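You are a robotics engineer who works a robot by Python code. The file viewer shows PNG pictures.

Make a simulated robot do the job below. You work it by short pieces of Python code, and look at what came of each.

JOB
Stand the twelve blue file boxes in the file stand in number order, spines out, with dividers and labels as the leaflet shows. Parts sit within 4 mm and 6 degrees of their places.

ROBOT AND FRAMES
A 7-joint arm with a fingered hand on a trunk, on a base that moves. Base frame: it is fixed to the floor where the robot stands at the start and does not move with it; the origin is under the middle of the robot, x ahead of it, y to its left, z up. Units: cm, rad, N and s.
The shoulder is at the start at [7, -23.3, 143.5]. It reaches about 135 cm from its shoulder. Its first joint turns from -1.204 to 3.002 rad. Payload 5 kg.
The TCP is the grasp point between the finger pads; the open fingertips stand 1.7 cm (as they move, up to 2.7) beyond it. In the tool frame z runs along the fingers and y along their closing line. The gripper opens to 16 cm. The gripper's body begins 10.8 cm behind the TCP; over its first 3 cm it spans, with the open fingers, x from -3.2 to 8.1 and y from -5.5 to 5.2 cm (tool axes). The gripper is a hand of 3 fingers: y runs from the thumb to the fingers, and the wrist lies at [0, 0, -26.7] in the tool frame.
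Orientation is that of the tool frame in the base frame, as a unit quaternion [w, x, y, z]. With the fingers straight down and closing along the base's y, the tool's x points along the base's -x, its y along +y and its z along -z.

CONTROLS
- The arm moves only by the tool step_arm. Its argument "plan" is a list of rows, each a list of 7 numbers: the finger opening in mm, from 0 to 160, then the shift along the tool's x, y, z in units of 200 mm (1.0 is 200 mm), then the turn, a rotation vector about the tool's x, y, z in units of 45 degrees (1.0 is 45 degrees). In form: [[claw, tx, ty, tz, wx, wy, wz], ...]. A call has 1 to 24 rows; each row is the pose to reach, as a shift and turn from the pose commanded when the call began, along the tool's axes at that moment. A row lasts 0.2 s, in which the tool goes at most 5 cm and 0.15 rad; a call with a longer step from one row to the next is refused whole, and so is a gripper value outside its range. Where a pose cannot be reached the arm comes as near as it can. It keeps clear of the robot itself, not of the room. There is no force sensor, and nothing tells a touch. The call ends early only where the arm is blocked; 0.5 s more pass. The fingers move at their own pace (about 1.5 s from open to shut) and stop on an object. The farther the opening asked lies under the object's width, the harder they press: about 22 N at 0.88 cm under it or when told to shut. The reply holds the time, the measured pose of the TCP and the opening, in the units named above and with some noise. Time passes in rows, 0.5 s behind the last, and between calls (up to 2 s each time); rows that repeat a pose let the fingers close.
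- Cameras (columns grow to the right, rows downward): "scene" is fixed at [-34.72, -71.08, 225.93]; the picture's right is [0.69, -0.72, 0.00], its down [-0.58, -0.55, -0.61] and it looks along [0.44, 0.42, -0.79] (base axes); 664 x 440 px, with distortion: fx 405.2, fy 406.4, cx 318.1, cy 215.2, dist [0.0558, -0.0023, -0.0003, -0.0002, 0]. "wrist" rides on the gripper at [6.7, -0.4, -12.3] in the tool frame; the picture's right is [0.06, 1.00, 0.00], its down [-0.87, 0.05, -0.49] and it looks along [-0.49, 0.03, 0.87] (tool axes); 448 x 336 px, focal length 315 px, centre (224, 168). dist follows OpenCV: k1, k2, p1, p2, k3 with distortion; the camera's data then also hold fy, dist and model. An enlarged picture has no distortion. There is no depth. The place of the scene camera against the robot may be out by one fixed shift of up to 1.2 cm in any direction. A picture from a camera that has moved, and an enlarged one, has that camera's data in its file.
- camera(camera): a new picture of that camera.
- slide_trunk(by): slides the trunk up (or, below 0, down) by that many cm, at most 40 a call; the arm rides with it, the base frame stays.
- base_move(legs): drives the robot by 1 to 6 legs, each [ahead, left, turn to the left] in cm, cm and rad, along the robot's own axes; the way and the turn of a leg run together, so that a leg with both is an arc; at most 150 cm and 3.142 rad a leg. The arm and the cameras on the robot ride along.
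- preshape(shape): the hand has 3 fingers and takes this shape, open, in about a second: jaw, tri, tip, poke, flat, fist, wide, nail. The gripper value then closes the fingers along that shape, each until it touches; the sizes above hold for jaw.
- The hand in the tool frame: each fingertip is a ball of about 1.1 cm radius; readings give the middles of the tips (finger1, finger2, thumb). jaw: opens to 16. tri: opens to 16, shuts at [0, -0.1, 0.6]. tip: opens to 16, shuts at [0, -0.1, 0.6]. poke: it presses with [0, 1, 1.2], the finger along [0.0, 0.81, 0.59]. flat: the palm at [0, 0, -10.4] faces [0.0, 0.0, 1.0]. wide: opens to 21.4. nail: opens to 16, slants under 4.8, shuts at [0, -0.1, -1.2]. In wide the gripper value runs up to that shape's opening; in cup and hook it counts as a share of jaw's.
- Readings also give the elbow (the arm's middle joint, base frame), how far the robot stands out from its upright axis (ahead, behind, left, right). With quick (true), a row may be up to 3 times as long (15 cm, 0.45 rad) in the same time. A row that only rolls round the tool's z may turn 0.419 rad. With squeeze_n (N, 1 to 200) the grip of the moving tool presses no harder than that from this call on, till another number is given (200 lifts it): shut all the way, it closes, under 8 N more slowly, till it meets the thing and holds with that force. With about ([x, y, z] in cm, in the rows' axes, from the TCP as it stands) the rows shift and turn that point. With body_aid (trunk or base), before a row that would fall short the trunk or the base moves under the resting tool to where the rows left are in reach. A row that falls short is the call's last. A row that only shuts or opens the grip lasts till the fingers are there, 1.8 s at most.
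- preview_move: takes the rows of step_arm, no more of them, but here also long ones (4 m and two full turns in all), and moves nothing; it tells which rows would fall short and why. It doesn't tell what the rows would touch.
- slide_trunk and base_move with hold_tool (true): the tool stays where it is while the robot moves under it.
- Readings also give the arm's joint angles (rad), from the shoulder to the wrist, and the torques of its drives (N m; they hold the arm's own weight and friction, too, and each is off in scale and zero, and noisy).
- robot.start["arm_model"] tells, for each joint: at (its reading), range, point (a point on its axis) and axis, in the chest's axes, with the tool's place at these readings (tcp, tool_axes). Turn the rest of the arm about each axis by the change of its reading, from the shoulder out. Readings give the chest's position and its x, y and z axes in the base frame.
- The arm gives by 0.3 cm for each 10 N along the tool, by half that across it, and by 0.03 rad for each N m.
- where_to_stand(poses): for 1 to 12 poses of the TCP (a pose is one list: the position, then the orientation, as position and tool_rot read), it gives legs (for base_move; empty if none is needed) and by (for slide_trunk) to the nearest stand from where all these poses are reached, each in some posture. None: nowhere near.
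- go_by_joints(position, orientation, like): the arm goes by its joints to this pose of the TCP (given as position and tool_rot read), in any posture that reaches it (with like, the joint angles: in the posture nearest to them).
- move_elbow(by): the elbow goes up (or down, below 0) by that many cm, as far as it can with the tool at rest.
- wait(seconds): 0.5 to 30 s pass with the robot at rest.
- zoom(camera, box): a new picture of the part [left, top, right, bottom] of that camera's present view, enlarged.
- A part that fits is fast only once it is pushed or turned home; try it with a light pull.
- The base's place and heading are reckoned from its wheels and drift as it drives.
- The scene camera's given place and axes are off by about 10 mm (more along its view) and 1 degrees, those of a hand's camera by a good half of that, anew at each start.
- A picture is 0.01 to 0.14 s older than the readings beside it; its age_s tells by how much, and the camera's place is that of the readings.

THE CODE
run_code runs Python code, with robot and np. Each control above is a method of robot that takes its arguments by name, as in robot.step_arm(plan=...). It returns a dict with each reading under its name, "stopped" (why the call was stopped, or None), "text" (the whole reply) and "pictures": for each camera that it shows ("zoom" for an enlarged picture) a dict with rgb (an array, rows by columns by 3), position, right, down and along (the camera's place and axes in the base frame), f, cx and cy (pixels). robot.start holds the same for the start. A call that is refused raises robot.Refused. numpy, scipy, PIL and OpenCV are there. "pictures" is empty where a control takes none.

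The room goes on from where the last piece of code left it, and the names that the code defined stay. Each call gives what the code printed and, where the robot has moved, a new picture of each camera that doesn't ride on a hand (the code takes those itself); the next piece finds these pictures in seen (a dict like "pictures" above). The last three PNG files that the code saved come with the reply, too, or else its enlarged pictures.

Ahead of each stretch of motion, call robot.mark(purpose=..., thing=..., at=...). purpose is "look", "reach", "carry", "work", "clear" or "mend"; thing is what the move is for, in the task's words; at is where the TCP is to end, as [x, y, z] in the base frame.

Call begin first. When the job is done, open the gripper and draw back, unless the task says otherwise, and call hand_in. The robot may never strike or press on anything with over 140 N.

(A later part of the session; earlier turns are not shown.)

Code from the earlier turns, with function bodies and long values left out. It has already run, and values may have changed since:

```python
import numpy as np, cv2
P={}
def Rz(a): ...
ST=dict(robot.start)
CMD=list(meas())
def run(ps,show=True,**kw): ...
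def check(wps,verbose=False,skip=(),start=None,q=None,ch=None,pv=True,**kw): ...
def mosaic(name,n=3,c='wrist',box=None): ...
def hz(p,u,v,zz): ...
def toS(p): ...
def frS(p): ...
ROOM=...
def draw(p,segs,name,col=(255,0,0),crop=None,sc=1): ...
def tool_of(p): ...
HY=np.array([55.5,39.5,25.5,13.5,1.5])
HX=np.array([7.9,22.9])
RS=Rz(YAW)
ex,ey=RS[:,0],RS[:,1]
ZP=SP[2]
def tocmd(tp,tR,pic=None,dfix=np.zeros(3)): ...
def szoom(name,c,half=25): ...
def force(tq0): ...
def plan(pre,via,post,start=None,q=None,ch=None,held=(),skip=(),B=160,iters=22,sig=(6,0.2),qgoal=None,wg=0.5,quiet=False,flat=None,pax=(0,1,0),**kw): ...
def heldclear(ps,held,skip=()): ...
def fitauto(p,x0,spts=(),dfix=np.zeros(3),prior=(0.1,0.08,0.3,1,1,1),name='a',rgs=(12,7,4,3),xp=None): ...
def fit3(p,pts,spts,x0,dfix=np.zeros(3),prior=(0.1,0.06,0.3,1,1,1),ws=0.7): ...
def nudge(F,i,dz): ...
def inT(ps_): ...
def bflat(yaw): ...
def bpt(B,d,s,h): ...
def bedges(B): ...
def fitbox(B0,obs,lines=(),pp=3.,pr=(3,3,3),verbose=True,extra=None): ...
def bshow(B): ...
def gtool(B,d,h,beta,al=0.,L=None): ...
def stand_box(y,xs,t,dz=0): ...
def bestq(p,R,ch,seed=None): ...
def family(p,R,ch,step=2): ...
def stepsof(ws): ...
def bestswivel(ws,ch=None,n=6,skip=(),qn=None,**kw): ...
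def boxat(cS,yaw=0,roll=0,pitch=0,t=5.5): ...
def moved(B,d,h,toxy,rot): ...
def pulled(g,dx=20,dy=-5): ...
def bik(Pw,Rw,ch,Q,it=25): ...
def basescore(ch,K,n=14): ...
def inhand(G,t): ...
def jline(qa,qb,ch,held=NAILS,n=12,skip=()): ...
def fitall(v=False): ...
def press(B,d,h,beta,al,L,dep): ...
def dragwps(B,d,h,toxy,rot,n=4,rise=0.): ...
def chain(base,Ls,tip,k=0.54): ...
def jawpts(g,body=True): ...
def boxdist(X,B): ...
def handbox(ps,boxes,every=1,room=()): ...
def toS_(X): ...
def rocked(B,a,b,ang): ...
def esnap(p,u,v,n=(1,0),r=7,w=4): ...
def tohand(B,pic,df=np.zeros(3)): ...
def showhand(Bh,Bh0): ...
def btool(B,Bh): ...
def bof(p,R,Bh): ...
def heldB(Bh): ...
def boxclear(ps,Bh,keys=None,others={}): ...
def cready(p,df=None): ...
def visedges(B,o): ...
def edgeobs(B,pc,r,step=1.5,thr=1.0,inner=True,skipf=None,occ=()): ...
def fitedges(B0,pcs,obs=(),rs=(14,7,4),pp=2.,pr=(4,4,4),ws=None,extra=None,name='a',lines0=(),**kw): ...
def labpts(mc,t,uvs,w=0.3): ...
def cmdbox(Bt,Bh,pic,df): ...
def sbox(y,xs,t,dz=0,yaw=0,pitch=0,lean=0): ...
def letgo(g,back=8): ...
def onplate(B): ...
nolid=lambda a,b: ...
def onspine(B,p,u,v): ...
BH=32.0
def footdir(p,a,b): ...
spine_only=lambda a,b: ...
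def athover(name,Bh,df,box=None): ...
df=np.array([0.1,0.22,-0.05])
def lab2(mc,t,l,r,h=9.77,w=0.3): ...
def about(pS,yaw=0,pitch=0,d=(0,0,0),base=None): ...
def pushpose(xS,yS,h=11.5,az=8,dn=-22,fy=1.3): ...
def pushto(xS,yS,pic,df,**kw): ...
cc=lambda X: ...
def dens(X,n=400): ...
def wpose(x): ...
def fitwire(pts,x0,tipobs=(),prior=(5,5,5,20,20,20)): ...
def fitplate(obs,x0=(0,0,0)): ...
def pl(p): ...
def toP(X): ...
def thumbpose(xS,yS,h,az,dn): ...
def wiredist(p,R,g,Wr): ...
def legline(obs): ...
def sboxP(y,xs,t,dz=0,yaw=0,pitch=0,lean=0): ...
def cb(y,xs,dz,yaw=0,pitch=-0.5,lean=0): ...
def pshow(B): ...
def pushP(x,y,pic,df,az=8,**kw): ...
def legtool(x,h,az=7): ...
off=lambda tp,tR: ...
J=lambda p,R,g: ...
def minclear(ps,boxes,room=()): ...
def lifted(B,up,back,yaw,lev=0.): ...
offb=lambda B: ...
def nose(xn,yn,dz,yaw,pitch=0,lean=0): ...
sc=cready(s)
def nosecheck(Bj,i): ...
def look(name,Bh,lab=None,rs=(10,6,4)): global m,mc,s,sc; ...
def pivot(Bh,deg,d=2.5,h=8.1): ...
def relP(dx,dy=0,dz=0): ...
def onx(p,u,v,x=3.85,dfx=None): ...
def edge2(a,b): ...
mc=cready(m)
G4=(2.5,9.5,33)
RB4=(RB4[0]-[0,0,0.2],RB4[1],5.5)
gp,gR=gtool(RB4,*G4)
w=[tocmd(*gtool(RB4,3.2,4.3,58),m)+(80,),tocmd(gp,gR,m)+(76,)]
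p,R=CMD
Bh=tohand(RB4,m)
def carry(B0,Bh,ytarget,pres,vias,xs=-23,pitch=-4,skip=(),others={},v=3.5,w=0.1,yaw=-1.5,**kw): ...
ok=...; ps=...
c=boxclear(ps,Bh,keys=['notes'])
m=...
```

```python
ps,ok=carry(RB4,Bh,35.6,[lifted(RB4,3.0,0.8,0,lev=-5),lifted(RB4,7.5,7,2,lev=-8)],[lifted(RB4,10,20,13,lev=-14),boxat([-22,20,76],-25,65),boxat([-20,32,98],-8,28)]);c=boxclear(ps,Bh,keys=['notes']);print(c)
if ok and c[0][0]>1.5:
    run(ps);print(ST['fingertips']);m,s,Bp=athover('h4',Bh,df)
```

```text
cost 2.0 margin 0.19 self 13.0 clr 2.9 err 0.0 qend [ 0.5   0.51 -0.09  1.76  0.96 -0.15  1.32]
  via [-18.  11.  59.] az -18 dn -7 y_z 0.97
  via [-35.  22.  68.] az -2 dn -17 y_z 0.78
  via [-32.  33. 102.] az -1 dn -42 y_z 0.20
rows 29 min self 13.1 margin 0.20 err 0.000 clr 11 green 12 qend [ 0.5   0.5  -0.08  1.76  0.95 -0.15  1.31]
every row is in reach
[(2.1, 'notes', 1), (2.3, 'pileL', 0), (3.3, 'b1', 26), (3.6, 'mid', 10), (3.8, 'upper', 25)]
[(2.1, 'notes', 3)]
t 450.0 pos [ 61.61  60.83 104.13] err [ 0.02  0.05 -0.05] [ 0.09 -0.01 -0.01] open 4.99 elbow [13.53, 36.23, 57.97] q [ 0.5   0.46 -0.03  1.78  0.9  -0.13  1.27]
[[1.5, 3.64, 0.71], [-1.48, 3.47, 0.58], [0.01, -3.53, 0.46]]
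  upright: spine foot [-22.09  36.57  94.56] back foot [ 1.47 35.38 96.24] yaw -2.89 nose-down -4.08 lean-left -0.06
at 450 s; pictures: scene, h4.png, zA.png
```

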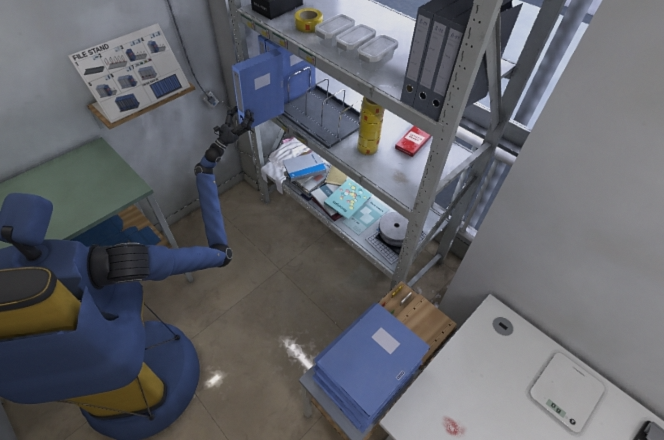

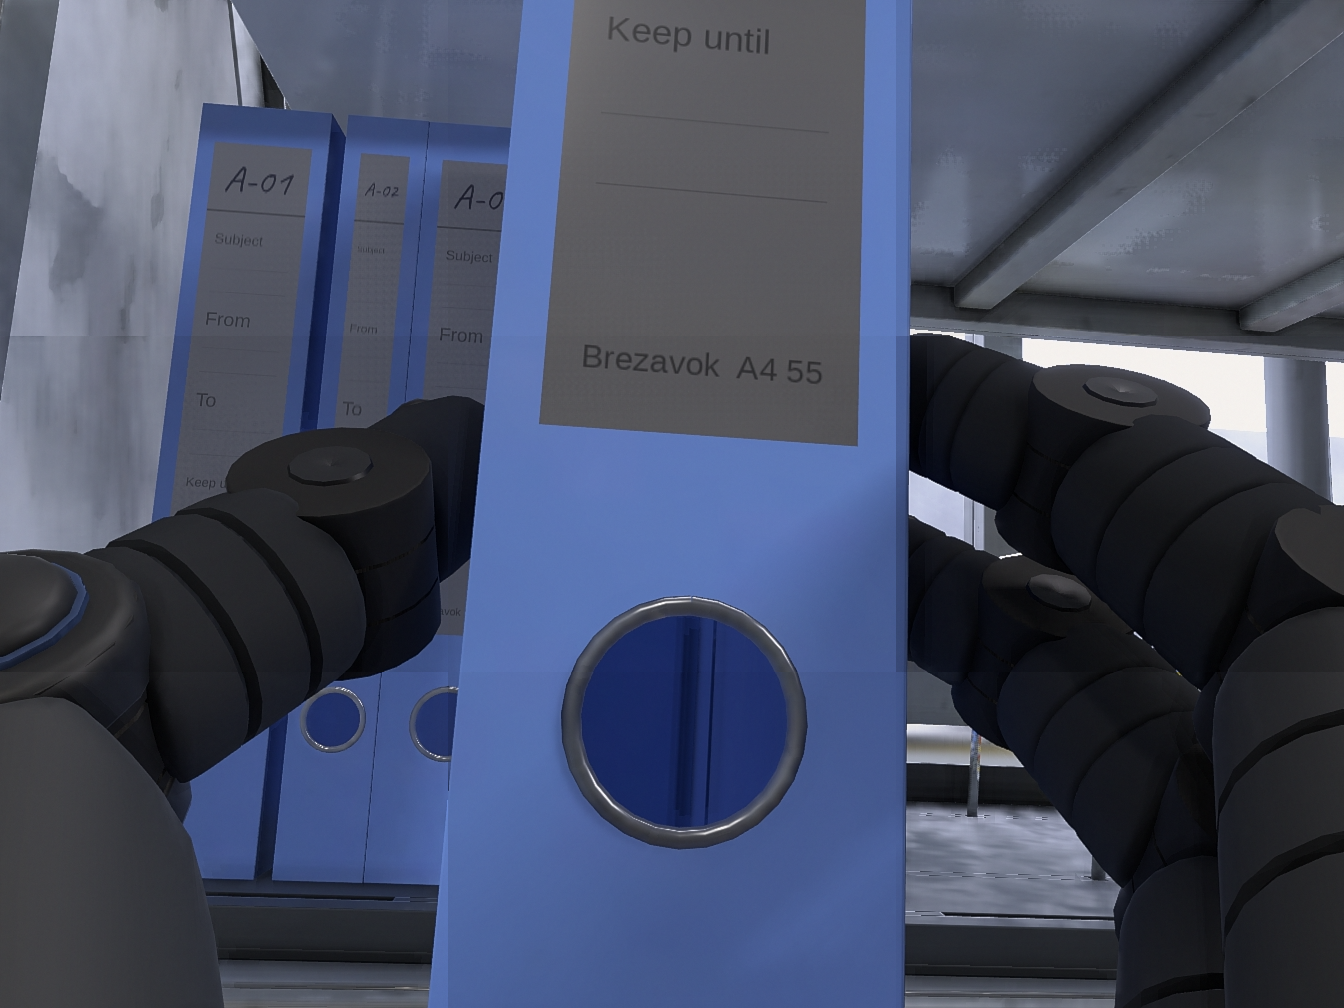

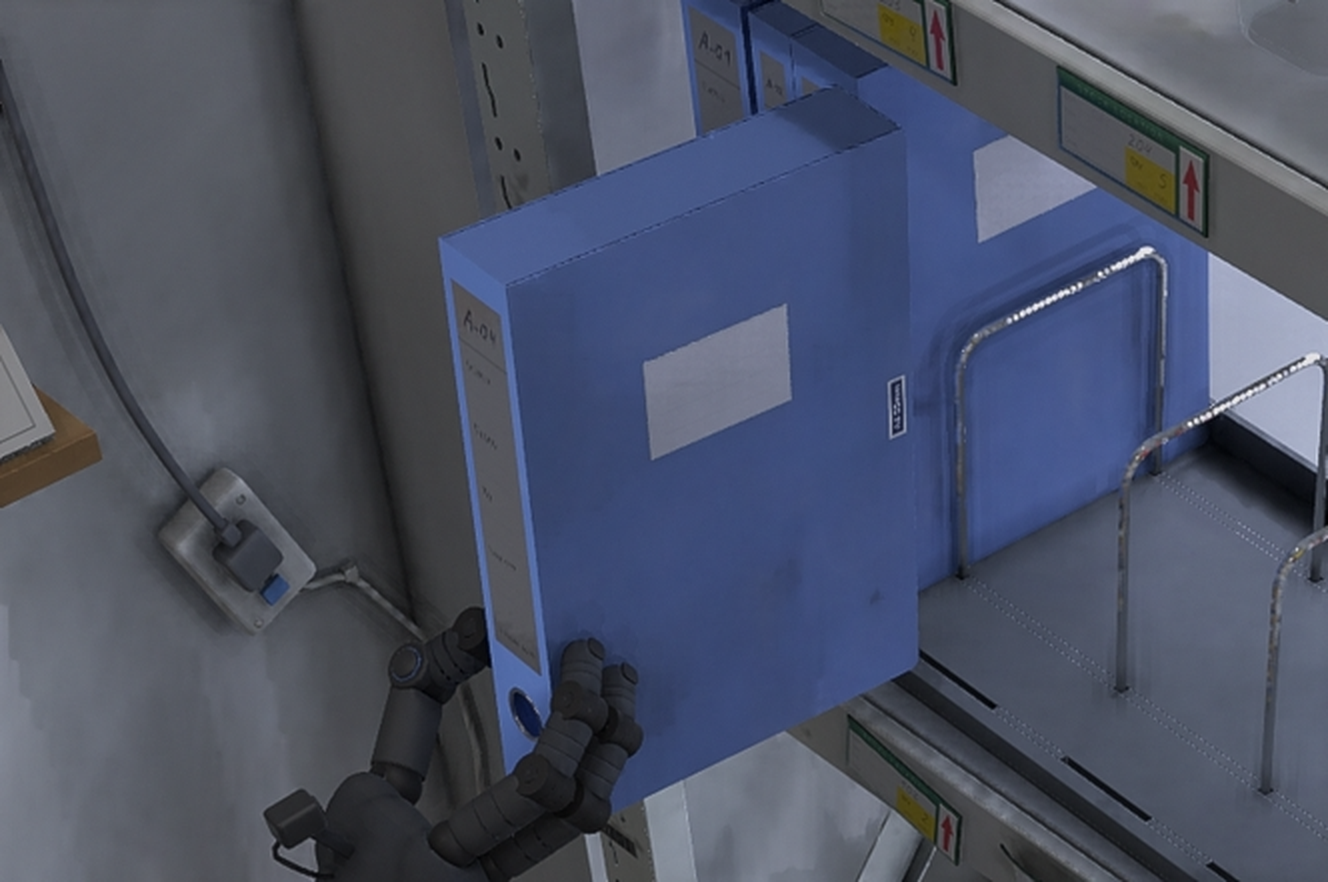

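```python
def fithand(Bp,lab,name='',ring=None):
    global mc,sc
    mc=cready(m,df);sc=cready(s);t=Bp[2]
    B=fitedges(Bp,[mc],lab2(mc,t,*lab,w=0.5),rs=(20,8,4),skipf=spine_only,name='',pr=(2,5,2))
    B=fitedges(B,[sc],rs=(20,8,4),name='',pp=0.3)
    B=fitedges(B,[mc,sc],lab2(mc,t,*lab,w=0.4),rs=(8,4),name=name);pshow(B);return B
Bj=fithand(Bp,((539,424),(858,446)),'ab');Bh0=Bh;Bh=tohand(Bj,m,df);showhand(Bh,Bh0)
print([onx(m,*p_) for p_ in[(202,104),(333,113),(349,116),(428,122),(254,877),(274,878),(364,881)]])
```

```text
edges 17 within 2px 17 pts [-0.9 -0.1 -0.2  0.1] sd [0.14 0.04 0.02] [0.23 0.78 1.37]
  upright: spine foot [-23.29  36.73  94.9 ] back foot [ 0.32 35.82 93.79] yaw -2.20 nose-down 2.69 lean-left -0.50
edges 85 within 2px 81 pts [] sd [0.13 0.19 0.15] [0.25 0.25 0.36]
  upright: spine foot [-23.43  36.71  94.86] back foot [ 0.18 35.71 93.8 ] yaw -2.42 nose-down 2.56 lean-left -1.15
edges 107 within 2px 94 pts [-1.  -0.1  0.4  0.5] sd [0.05 0.03 0.02] [0.17 0.21 0.29]
  upright: spine foot [-23.38  36.79  94.88] back foot [ 0.21 35.69 93.73] yaw -2.67 nose-down 2.79 lean-left -0.76
  plate frame: spine foot [-24.31  35.99  94.88] back foot [-0.69 35.54 93.73] yaw -1.10 nose-down 2.79 lean-left -0.76
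  in hand: turn about box axes (d,left,up) [0.7  6.87 0.17] TCP in box [2.14 0.   9.4 ]
[array([ 55.24, 123.66]), array([ 49.73, 123.77]), array([ 49.05, 123.69]), array([ 45.66, 123.73]), array([49.73, 91.95]), array([48.97, 91.94]), array([45.53, 91.92])]
at 450 s; pictures: a.png, b.png
```

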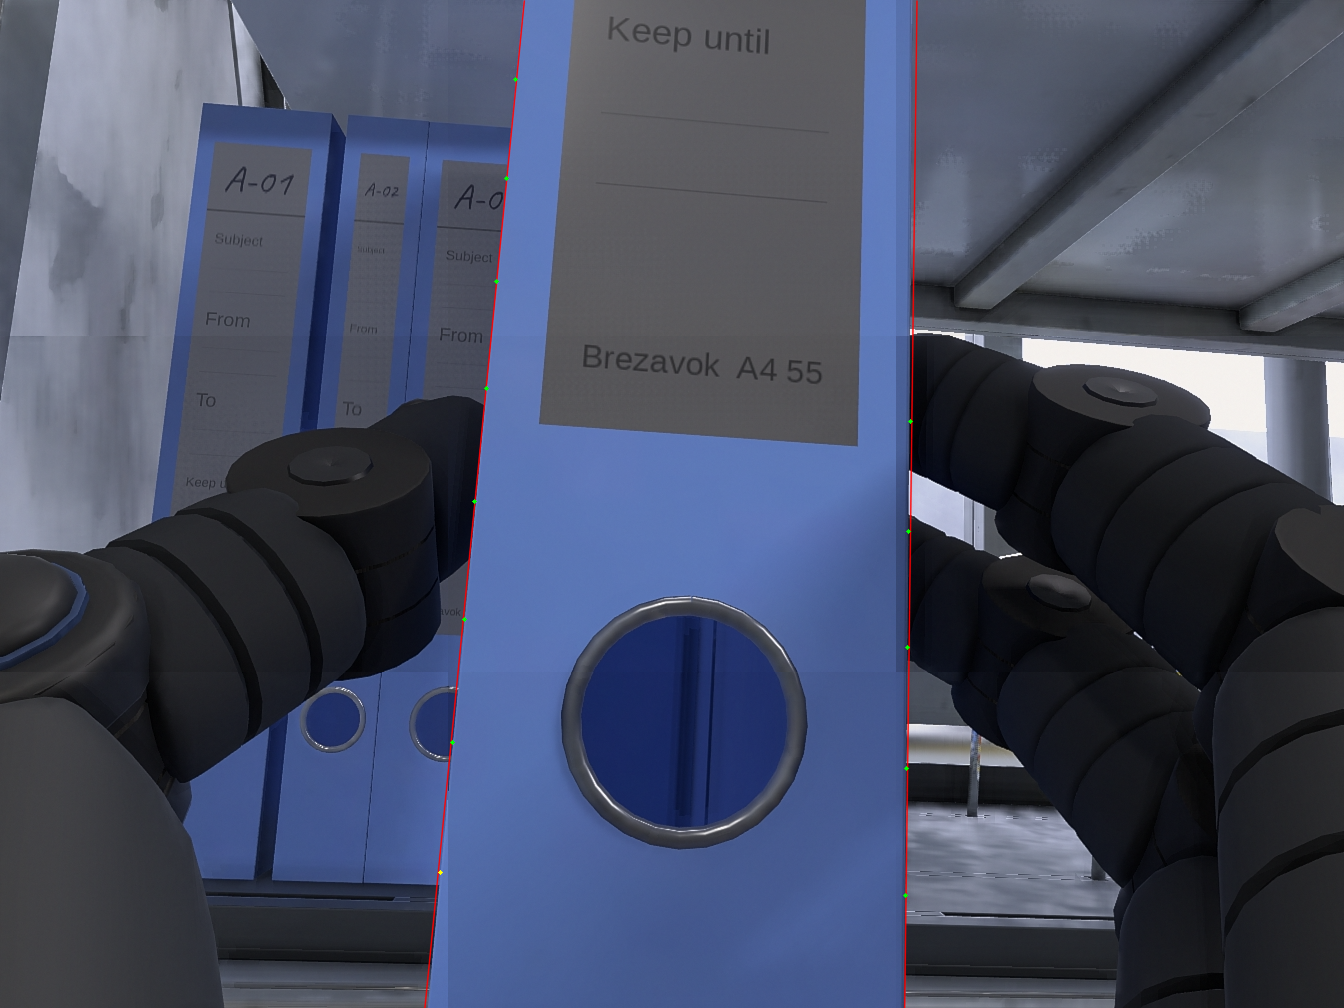

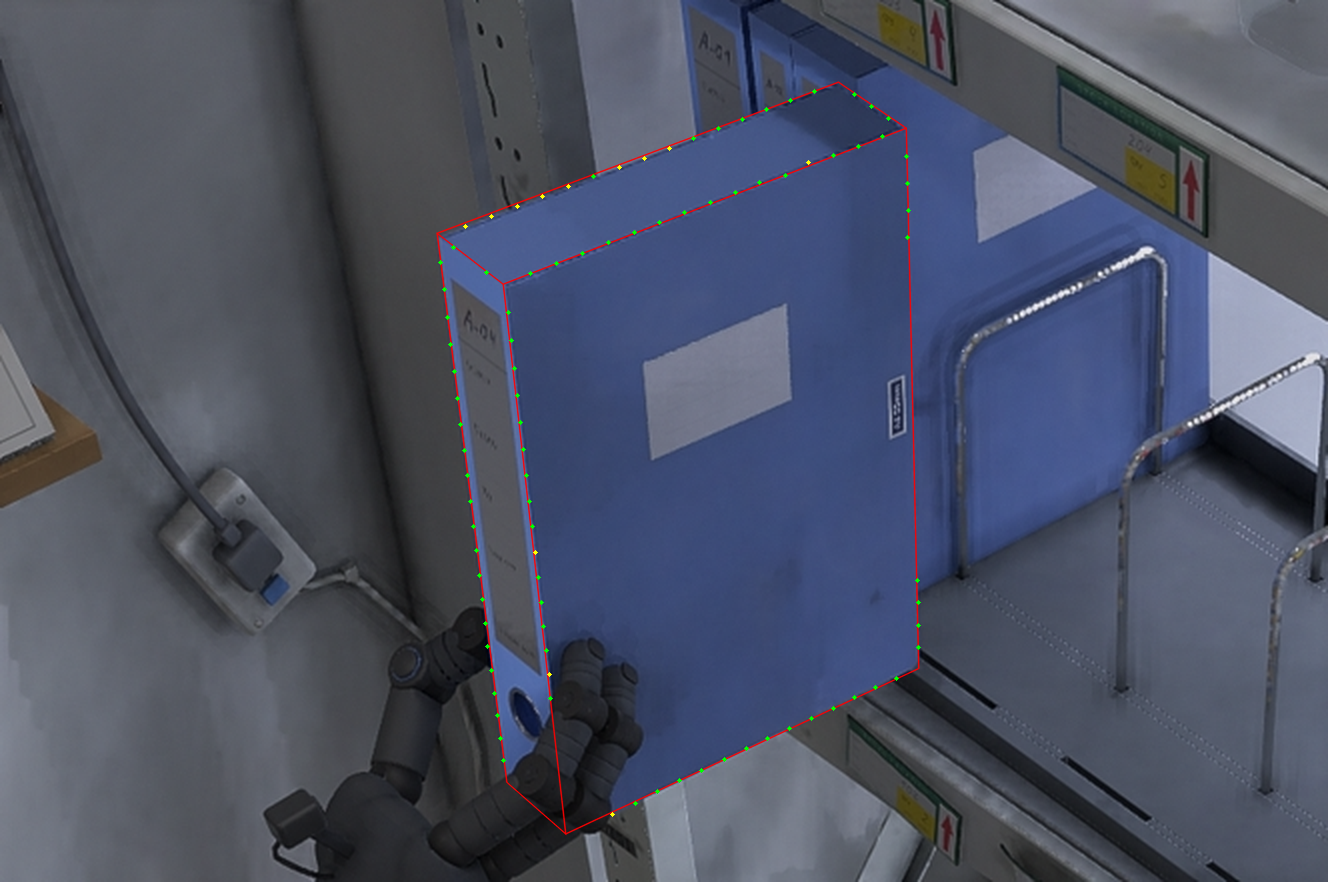

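```python
Bh_free=Bh
w=[nose(7.3,34.9,1.2,-1.5,-0.3)+(0,),nose(12,35.3,0.8,-1.2)+(0,),nose(19.5,36.1,0.35,0.0)+(0,),cmdbox(sboxP(36.2,0.05,5.5,0.03,0.5),pivot(Bh,-2.5,2.5,9.5),m,df)+(0,)]
ps,qe,ok=check(w,v=1.6,w=0.04,blend=1.0,skip=('b1','plate','d2','d3','mid'))
c=minclear([(p+df,R,52) for p,R,g in ps],{'b3':sboxP(42.88,3.8,5.5)},('mid','plate','d3'))
tq0=np.array(ST['joint torques'])
if ok and c>-0.1:run(ps);print(force(tq0));Bj=look('h4b',Bh)
```

```text
rows 18 min self 13.4 margin 0.58 err 0.000 clr 17 green 10 qend [0.76 0.55 0.02 1.13 0.68 0.12 1.63]
every row is in reach
{'b3': (0.0, 17, 16), 'mid': (0.7, 17, 32), 'plate': (2.8, 17, 14), 'd3': (6.0, 17, 10)}
t 453.9 pos [ 85.22  58.44 101.51] err [-0.16 -0.03  0.07] [ 0.07 -0.31  0.15] open 4.99 elbow [21.91, 39.27, 67.81] q [0.75 0.55 0.02 1.16 0.68 0.11 1.62]
[ 7.65 -0.91  6.97]
  upright: spine foot [ 0.41 36.32 91.98] back foot [24.04 35.82 91.02] yaw -1.22 nose-down 2.33 lean-left -0.10
edges 85 within 2px 76 pts [] sd [0.06 0.03 0.07] [0.17 0.2  0.24]
  upright: spine foot [ 0.81 36.28 91.95] back foot [24.46 36.06 91.95] yaw -0.52 nose-down 0.01 lean-left 0.19
  plate frame: spine foot [-0.11 36.15 91.95] back foot [23.53 36.58 91.95] yaw 1.04 nose-down 0.01 lean-left 0.19
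  right nose corner [array([23.58, 33.83, 91.96]), array([ 23.58,  33.88, 106.96])] left [array([23.48, 39.33, 91.94]), array([ 23.48,  39.44, 123.94])]
  in hand: turn about box axes (d,left,up) [-0.3  -2.33  0.7 ] TCP in box [ 2.12 -0.04  9.34]
at 454 s; pictures: scene, h4b.png, zA.png
```

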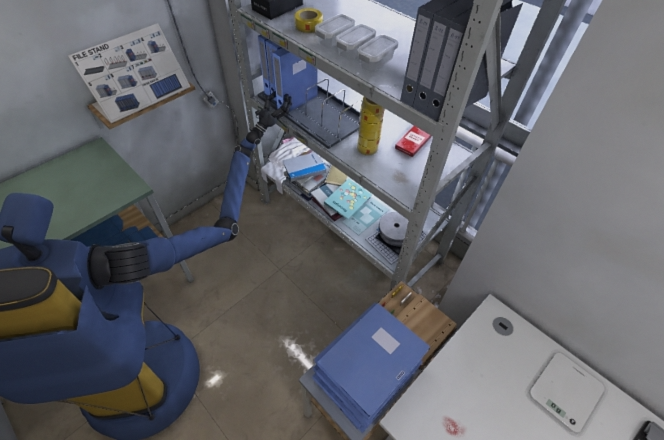

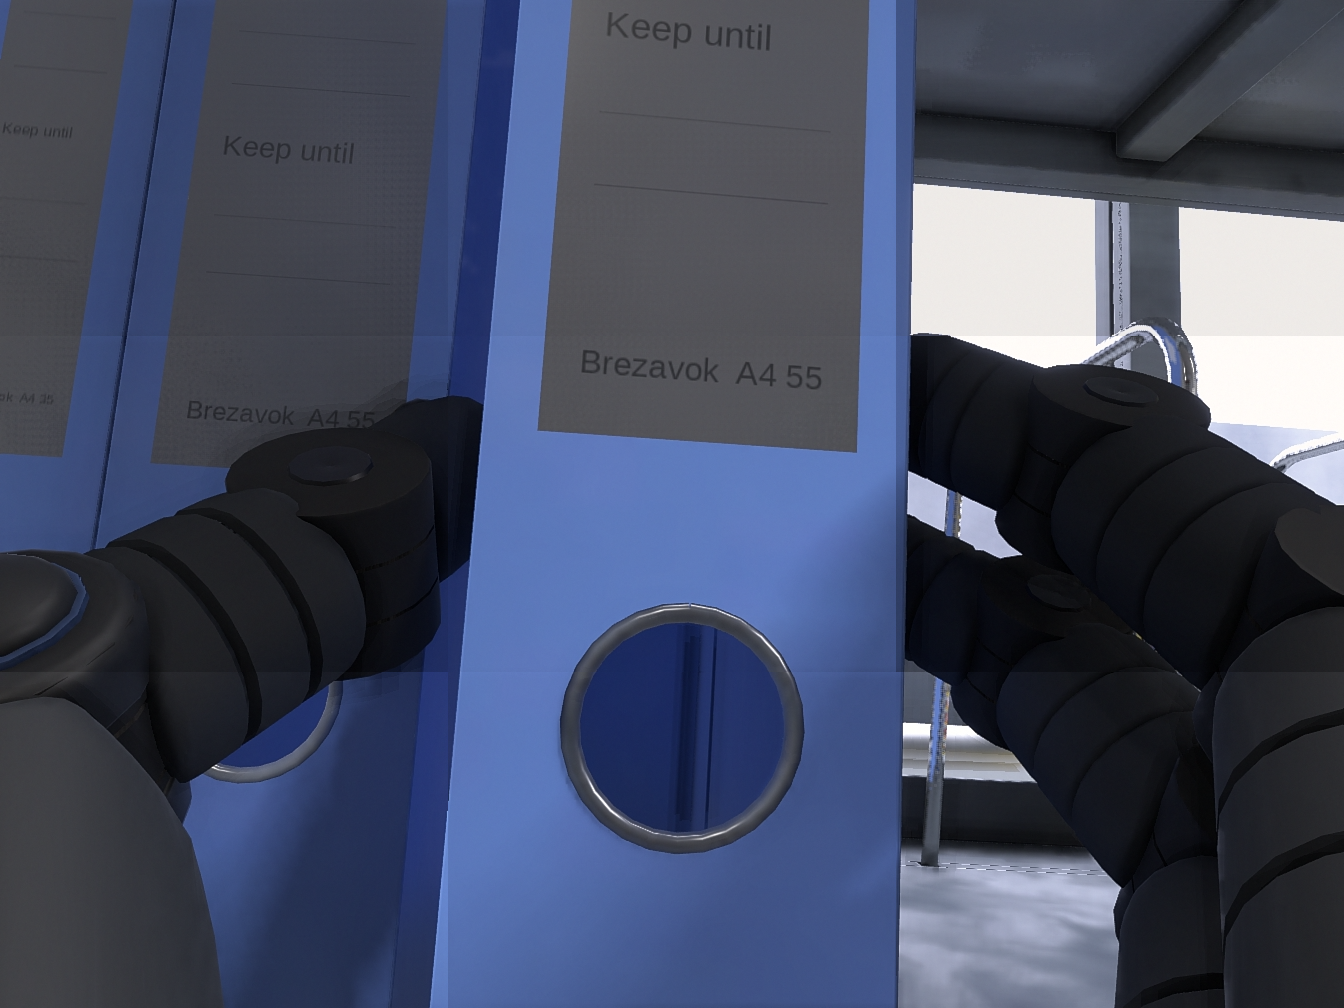

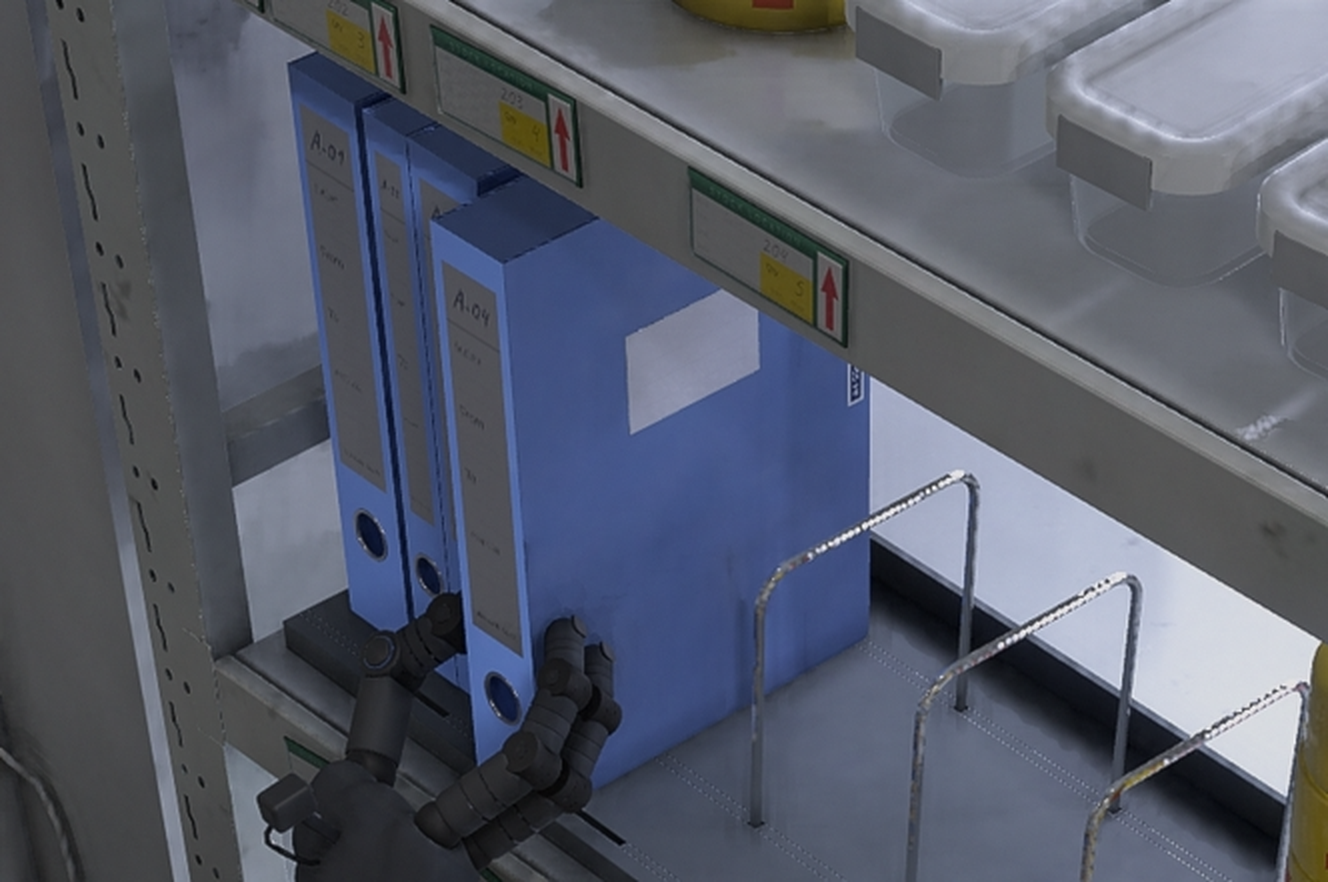

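```python
def release_prepush(t,ytip,xsp,boxes,h=10.5,g=None,back=5.6):
    g=g or t*10+17
    robot.mark(purpose='clear',thing='file box',at=list(map(float,CMD[0]-ex*5)))
    p,R=relP(-0.1);run([(p,R,float(g))],show=False)
    ps,qe,ok=check([relP(-back,0,0.5)+(g,),pushP(xsp-1.6,ytip,m,df,h=h)+(4,)],v=1.5,w=0.07,blend=0.5,skip=('b1','plate','d2','d1','d3','d4','d5','mid'))
    c=minclear([(p+df,R,g) for p,R,g in ps[1:]],boxes,('mid','plate'))
    return ps,ok and c>0.25
ps,ok=release_prepush(5.5,35.2,-0.1,{'b4':Bj,'b3':sboxP(42.88,3.8,5.5)})
if ok:run(ps);m=mosaic('p4');s=szoom('zA',frS([12,34,ZP+12]),45)
```

```text
rows 11 min self 15.4 margin 0.75 err 0.000 clr 20 postL 14 qend [ 0.64  0.56  0.09  1.52  0.55 -0.4   1.58]
every row is in reach
{'b4': (0.8, 0, 0), 'b3': (1.4, 0, 16), 'mid': (2.1, 0, 32), 'plate': (3.8, 0, 13)}
t 458.0 pos [ 79.3   59.4  103.76] err [ 0.02  0.11 -0.04] [-0.15  0.16  0.08] open 1.24 elbow [20.33, 35.25, 64.78] q [ 0.63  0.57  0.08  1.54  0.56 -0.41  1.57]
at 458 s; pictures: scene, p4.png, zA.png
```

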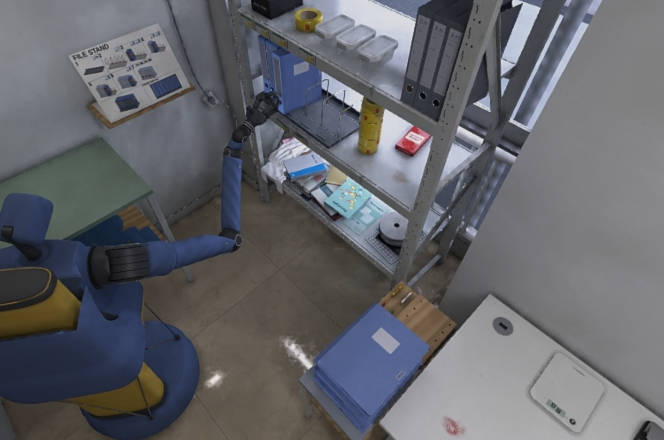

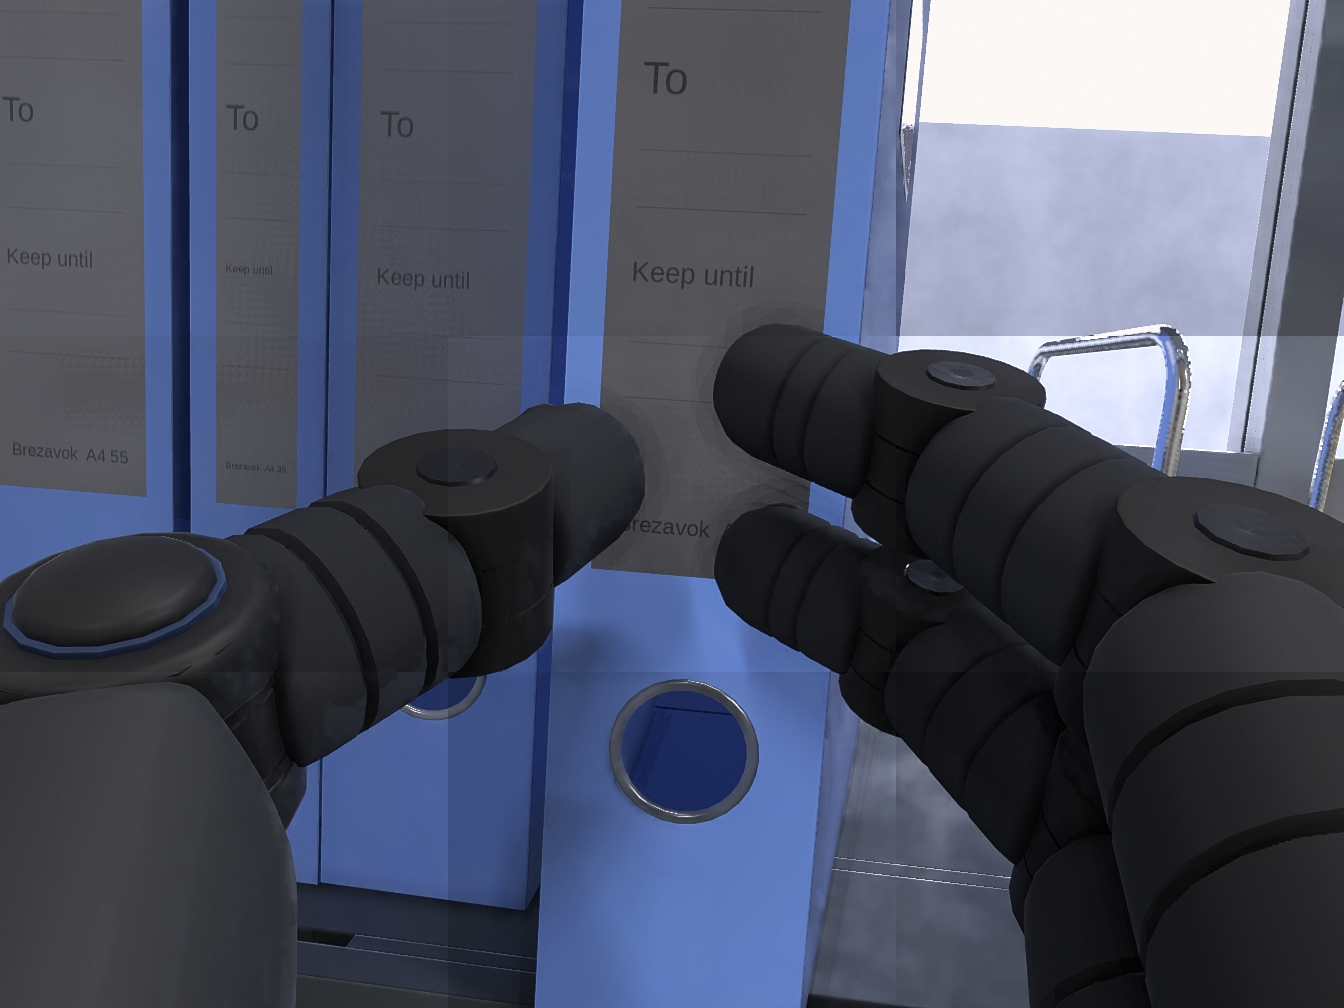

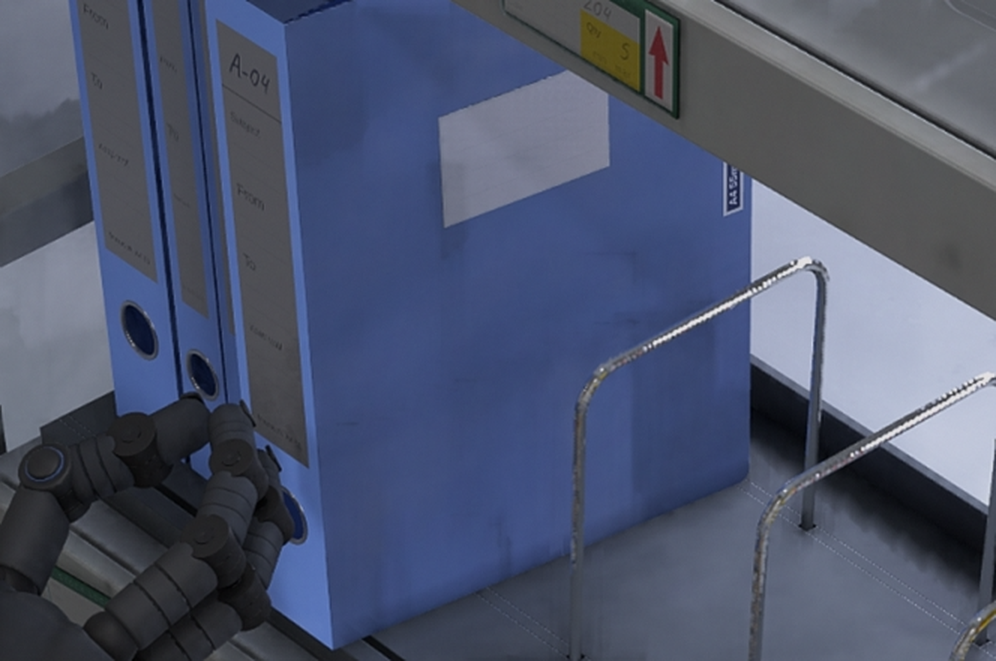

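```python
print(toP(hz(s,333,650,ZP)),toP(hz(s,749,478,ZP)),[onx(m,u,v,-0.1) for u,v in[(583,5),(536,1000),(890,5),(803,1000)]])
def pushhome(x,y,h=10.5,v=0.9,name='p',zc=None):
    global m,s,tq0
    tq0=np.array(ST['joint torques'])
    w3=pushP(x,y,m,df,h=h);ps,qe,ok=check([w3+(4,)],v=v,skip=('b1','plate','d2','d1','d3','d4','d5'))
    robot.mark(purpose='work',thing='file box',at=list(map(float,w3[0])))
    if ok:
        run(ps);print(force(tq0),ST['fingertips']);m=mosaic(name);s=szoom('zA',frS([12,y-1,ZP+12]),45)
        pT,RT_=tool_of(m);print('tip',toP(pT+df+RT_@ST['fingertips'][1]))
pushhome(4.0,35.1,name='p4b')
```

```text
[-0.26 33.54 91.97] [23.35 30.27 91.97] [array([ 39.19, 111.89]), array([39.1 , 92.23]), array([ 33.72, 112.04]), array([33.6 , 93.02])]
rows 9 min self 15.9 margin 0.92 err 0.000 clr 9 mid 14 qend [ 0.71  0.59  0.09  1.37  0.49 -0.32  1.65]
every row is in reach
t 460.4 pos [ 84.78  58.5  103.91] err [-0.14  0.02  0.06] [-0.17  0.06 -0.14] open 0.37 elbow [22.14, 36.06, 67.58] q [ 0.7   0.59  0.08  1.4   0.5  -0.34  1.63]
[7.22 0.51 0.41] [[1.57, 1.26, 0.52], [-1.49, 1.04, 0.51], [0.05, -1.41, 0.52]]
tip [  2.67  35.33 102.66]
at 460 s; pictures: scene, p4b.png, zA.png
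```

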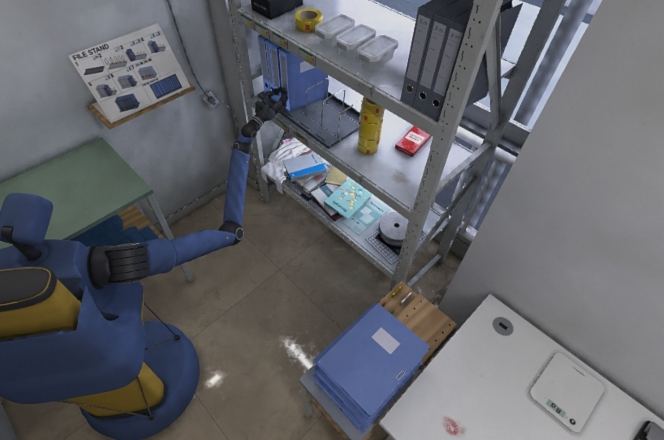

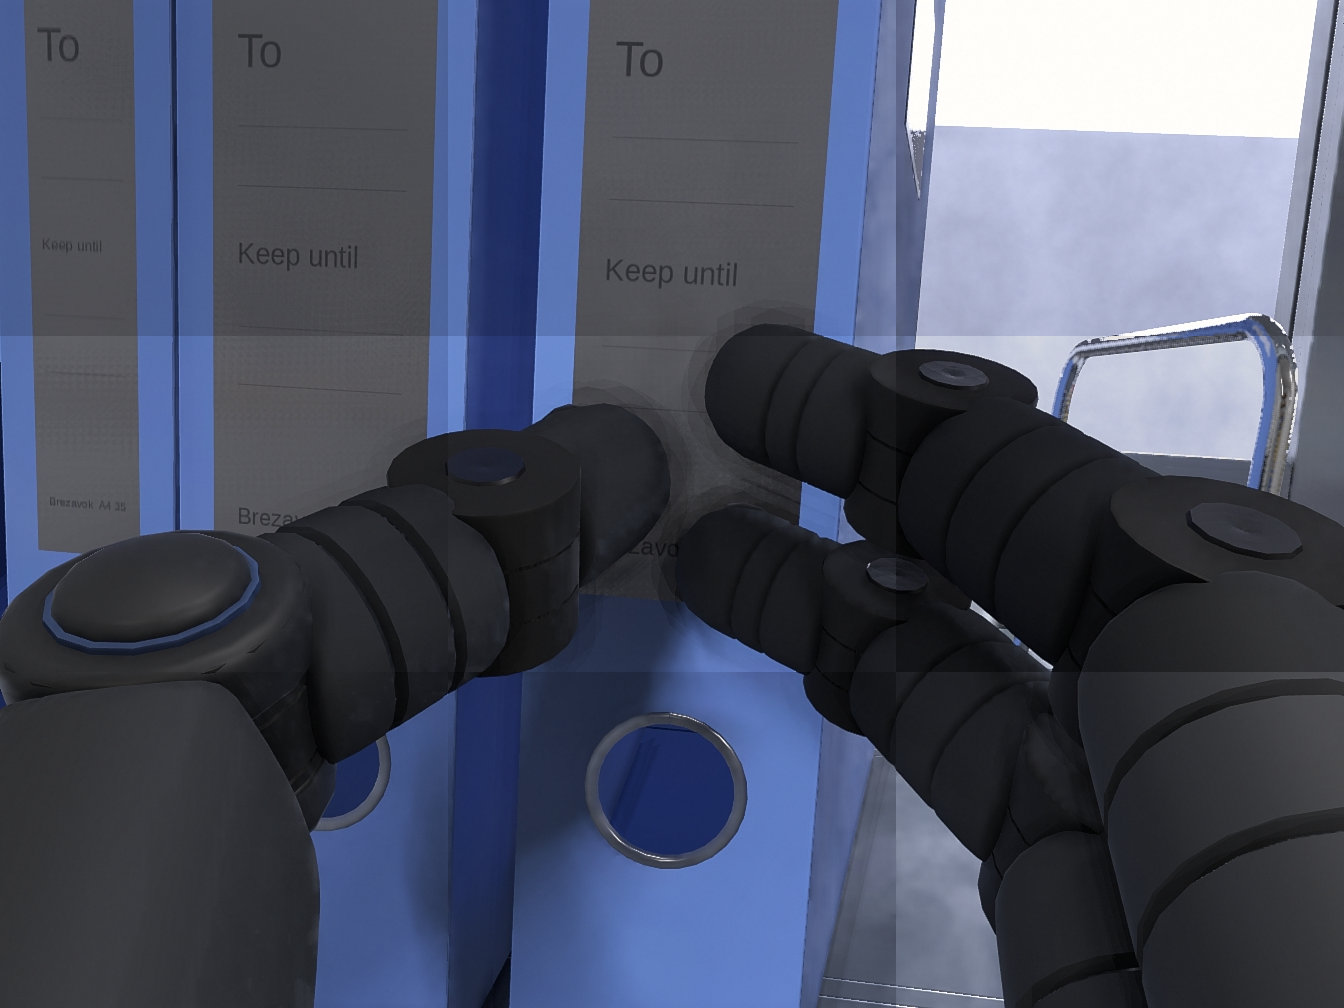

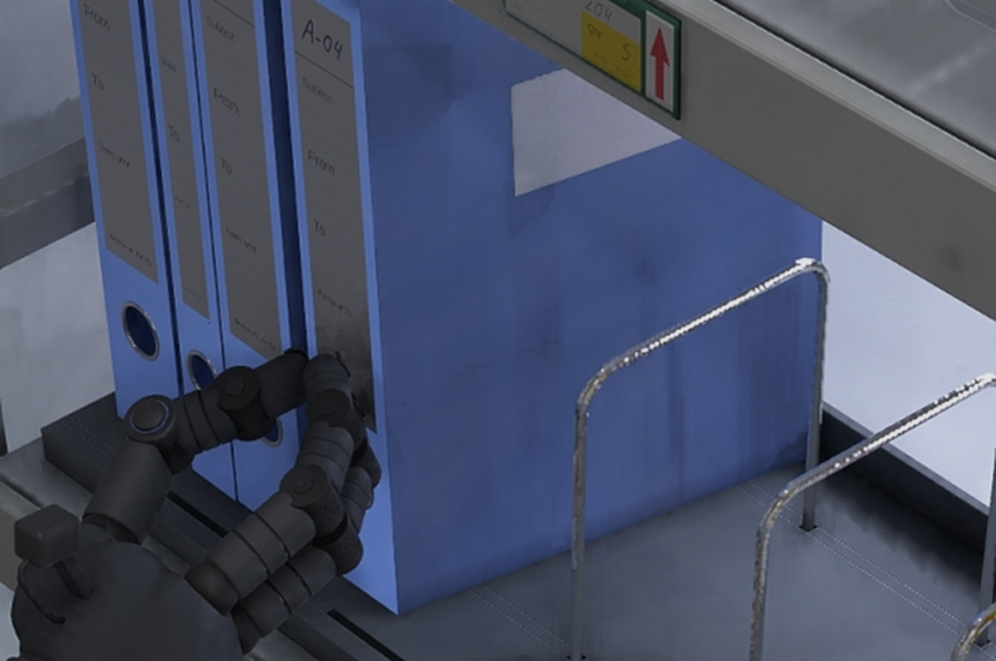

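```python
print('b4',toP(hz(s,398,613,ZP)),[onx(m,u,v) for u,v in[(548,5),(511,1000),(880,5),(801,1000),(477,5)]])
s5=szoom('zC',frS([12,18,ZP+2]),45)
st=szoom('zB',frS([-57,-78,76]),105);P['s_stack']=st
```

```text
b4 [ 3.81 33.71 91.97] [array([ 39.22, 111.58]), array([39.12, 93.64]), array([ 33.79, 111.7 ]), array([33.67, 94.39]), array([ 40.43, 111.55])]
at 460 s; pictures: zC.png, zB.png
```

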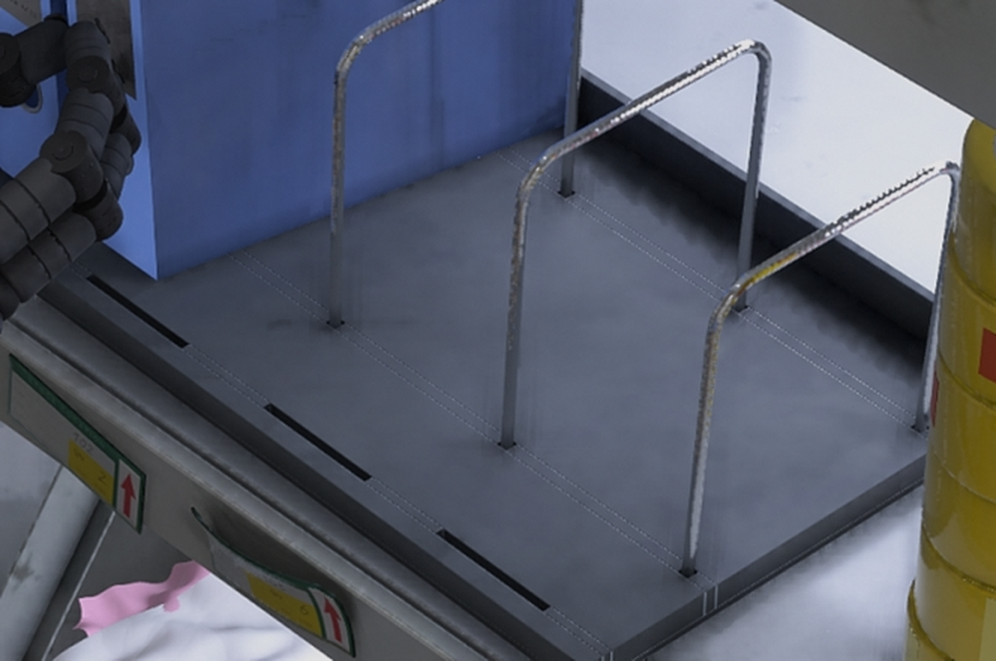

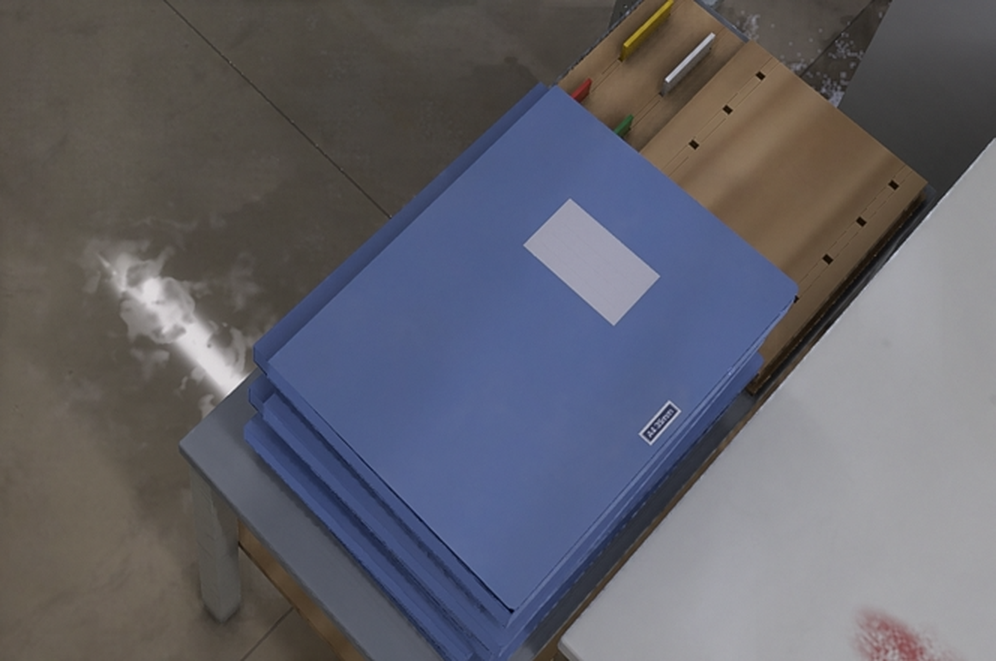

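```python
obs=[((HX[j],HY[i]),toS(hz(s5,u,v,ZP))) for i,j,u,v in[(2,0,336,323),(3,0,507,445),(4,0,688,572),(2,1,567,194),(3,1,741,308),(4,1,920,429)]]
PL=fitplate(obs);eP=RS@Rz(np.radians(PL[2]))
def flatbox(p,a,b,ztop,t=3.5):
    A,B_=hz(p,*a,ztop),hz(p,*b,ztop);d=RS.T@(B_-A);print('len %.2f'%np.linalg.norm(d));R=bflat(np.degrees(np.arctan2(d[1],d[0])));mid=(A+B_)/2
    return (mid-R@[0,-t/2,BH/2],R,t)
L8=flatbox(st,(268,364),(555,84),84);bshow(L8);L7=flatbox(st,(252,347),(541,82),80.5);bshow(L7)
for lv in(8,1):
    B=(L8[0]-[0,0,3.5*(8-lv)],L8[1],3.5)
    for G in[(1.5,13,15),(1.5,13,28)]:
        print(lv,G);gp,gR=gtool(B,*G);bestswivel([(gp-gR[:,2]*8,gR),(gp,gR)],n=2,skip=('stack','stool'))
    print('press');bestswivel([press(B,8,13,20,45,18.2,-2),press(B,8,13,20,45,18.2,1)],n=2,skip=('stack','stool'))
```

```text
plate [-0.06  0.17 -1.57] [-0.04  0.01 -0.01  0.01 -0.08 -0.04  0.08  0.02 -0.02  0.04  0.08 -0.04]
len 31.89
  flat: spine corner (cover) [-73.45 -69.21  84.  ] open corner [-73.27 -92.86  84.  ] centre [-57.36 -80.92  82.25] yaw 0.4 rise d/h 0.0 0.0
len 31.99
  flat: spine corner (cover) [-72.58 -66.61  80.5 ] open corner [-73.02 -90.25  80.5 ] centre [-56.8  -78.72  78.75] yaw -1.0 rise d/h 0.0 0.0
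8 (1.5, 13, 15)
cost 0.1 [ 0.75  0.43  2.02  2.27  0.04 -0.63 -0.86] m 0.31 self 15.3 clr 30.0 err 0.0 end [ 0.68  0.55  2.06  2.13  0.03 -0.62 -0.86]
cost 0.1 [ 1.07  0.58  2.12  2.27 -0.29 -0.64 -0.97] m 0.31 self 18.6 clr 32.9 err 0.0 end [ 1.01  0.71  2.12  2.12 -0.26 -0.63 -1.02]
8 (1.5, 13, 28)
cost 0.1 [ 0.25  0.25  2.1   2.32 -0.12 -0.86 -0.24] m 0.28 self 11.0 clr 39.4 err 0.0 end [ 0.19  0.35  2.1   2.16 -0.1  -0.82 -0.27]
cost 0.1 [-0.05  0.11  1.91  2.32  0.18 -0.86 -0.13] m 0.28 self 8.1 clr 43.3 err 0.0 end [-0.11  0.21  1.93  2.16  0.15 -0.82 -0.08]
press
cost 0.0 [-0.32  2.34 -2.09  2.05  0.39 -0.32 -2.68] m 0.27 self 20.9 clr 41.4 err 0.0 end [-0.32  2.29 -2.07  2.05  0.36 -0.36 -2.67]
cost 0.0 [ 2.69  0.85  1.05  2.05  0.49 -0.33 -2.64] m 0.27 self 21.3 clr 41.4 err 0.0 end [ 2.7   0.89  1.09  2.05  0.46 -0.37 -2.62]
1 (1.5, 13, 15)
cost 0.1 [ 0.47  0.1   2.14  1.99  0.05 -0.22 -0.45] m 0.41 self 8.1 clr 26.1 err 0.0 end [ 0.38  0.22  2.16  1.86  0.05 -0.23 -0.45]
cost 0.1 [ 0.68  0.28  2.36  1.99 -0.27 -0.23 -0.6 ] m 0.20 self 12.0 clr 24.5 err 0.0 end [ 0.59  0.39  2.36  1.86 -0.24 -0.24 -0.63]
1 (1.5, 13, 28)
cost 0.1 [ 0.37  0.08  2.29  2.03 -0.31 -0.35 -0.23] m 0.29 self 7.3 clr 28.9 err 0.0 end [ 0.3   0.2   2.27  1.88 -0.28 -0.35 -0.27]
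cost 0.4 [-0.87 -0.    0.93  1.99  1.12 -0.56  0.42] m 0.25 self 5.3 clr 42.9 err 0.0 end [-0.9   0.09  1.    1.84  1.01 -0.6   0.57]
press
cost 0.0 [-0.05  2.01 -2.02  1.94  0.08 -0.59 -2.6 ] m 0.42 self 24.3 clr 36.5 err 0.0 end [-0.04  1.96 -2.02  1.91  0.06 -0.61 -2.58]
cost 0.0 [-0.45  1.96 -1.8   1.94  0.22 -0.6  -2.48] m 0.54 self 24.6 clr 36.5 err 0.0 end [-0.44  1.91 -1.78  1.91  0.17 -0.62 -2.46]
at 460 s; pictures: none, as the robot has not moved
```

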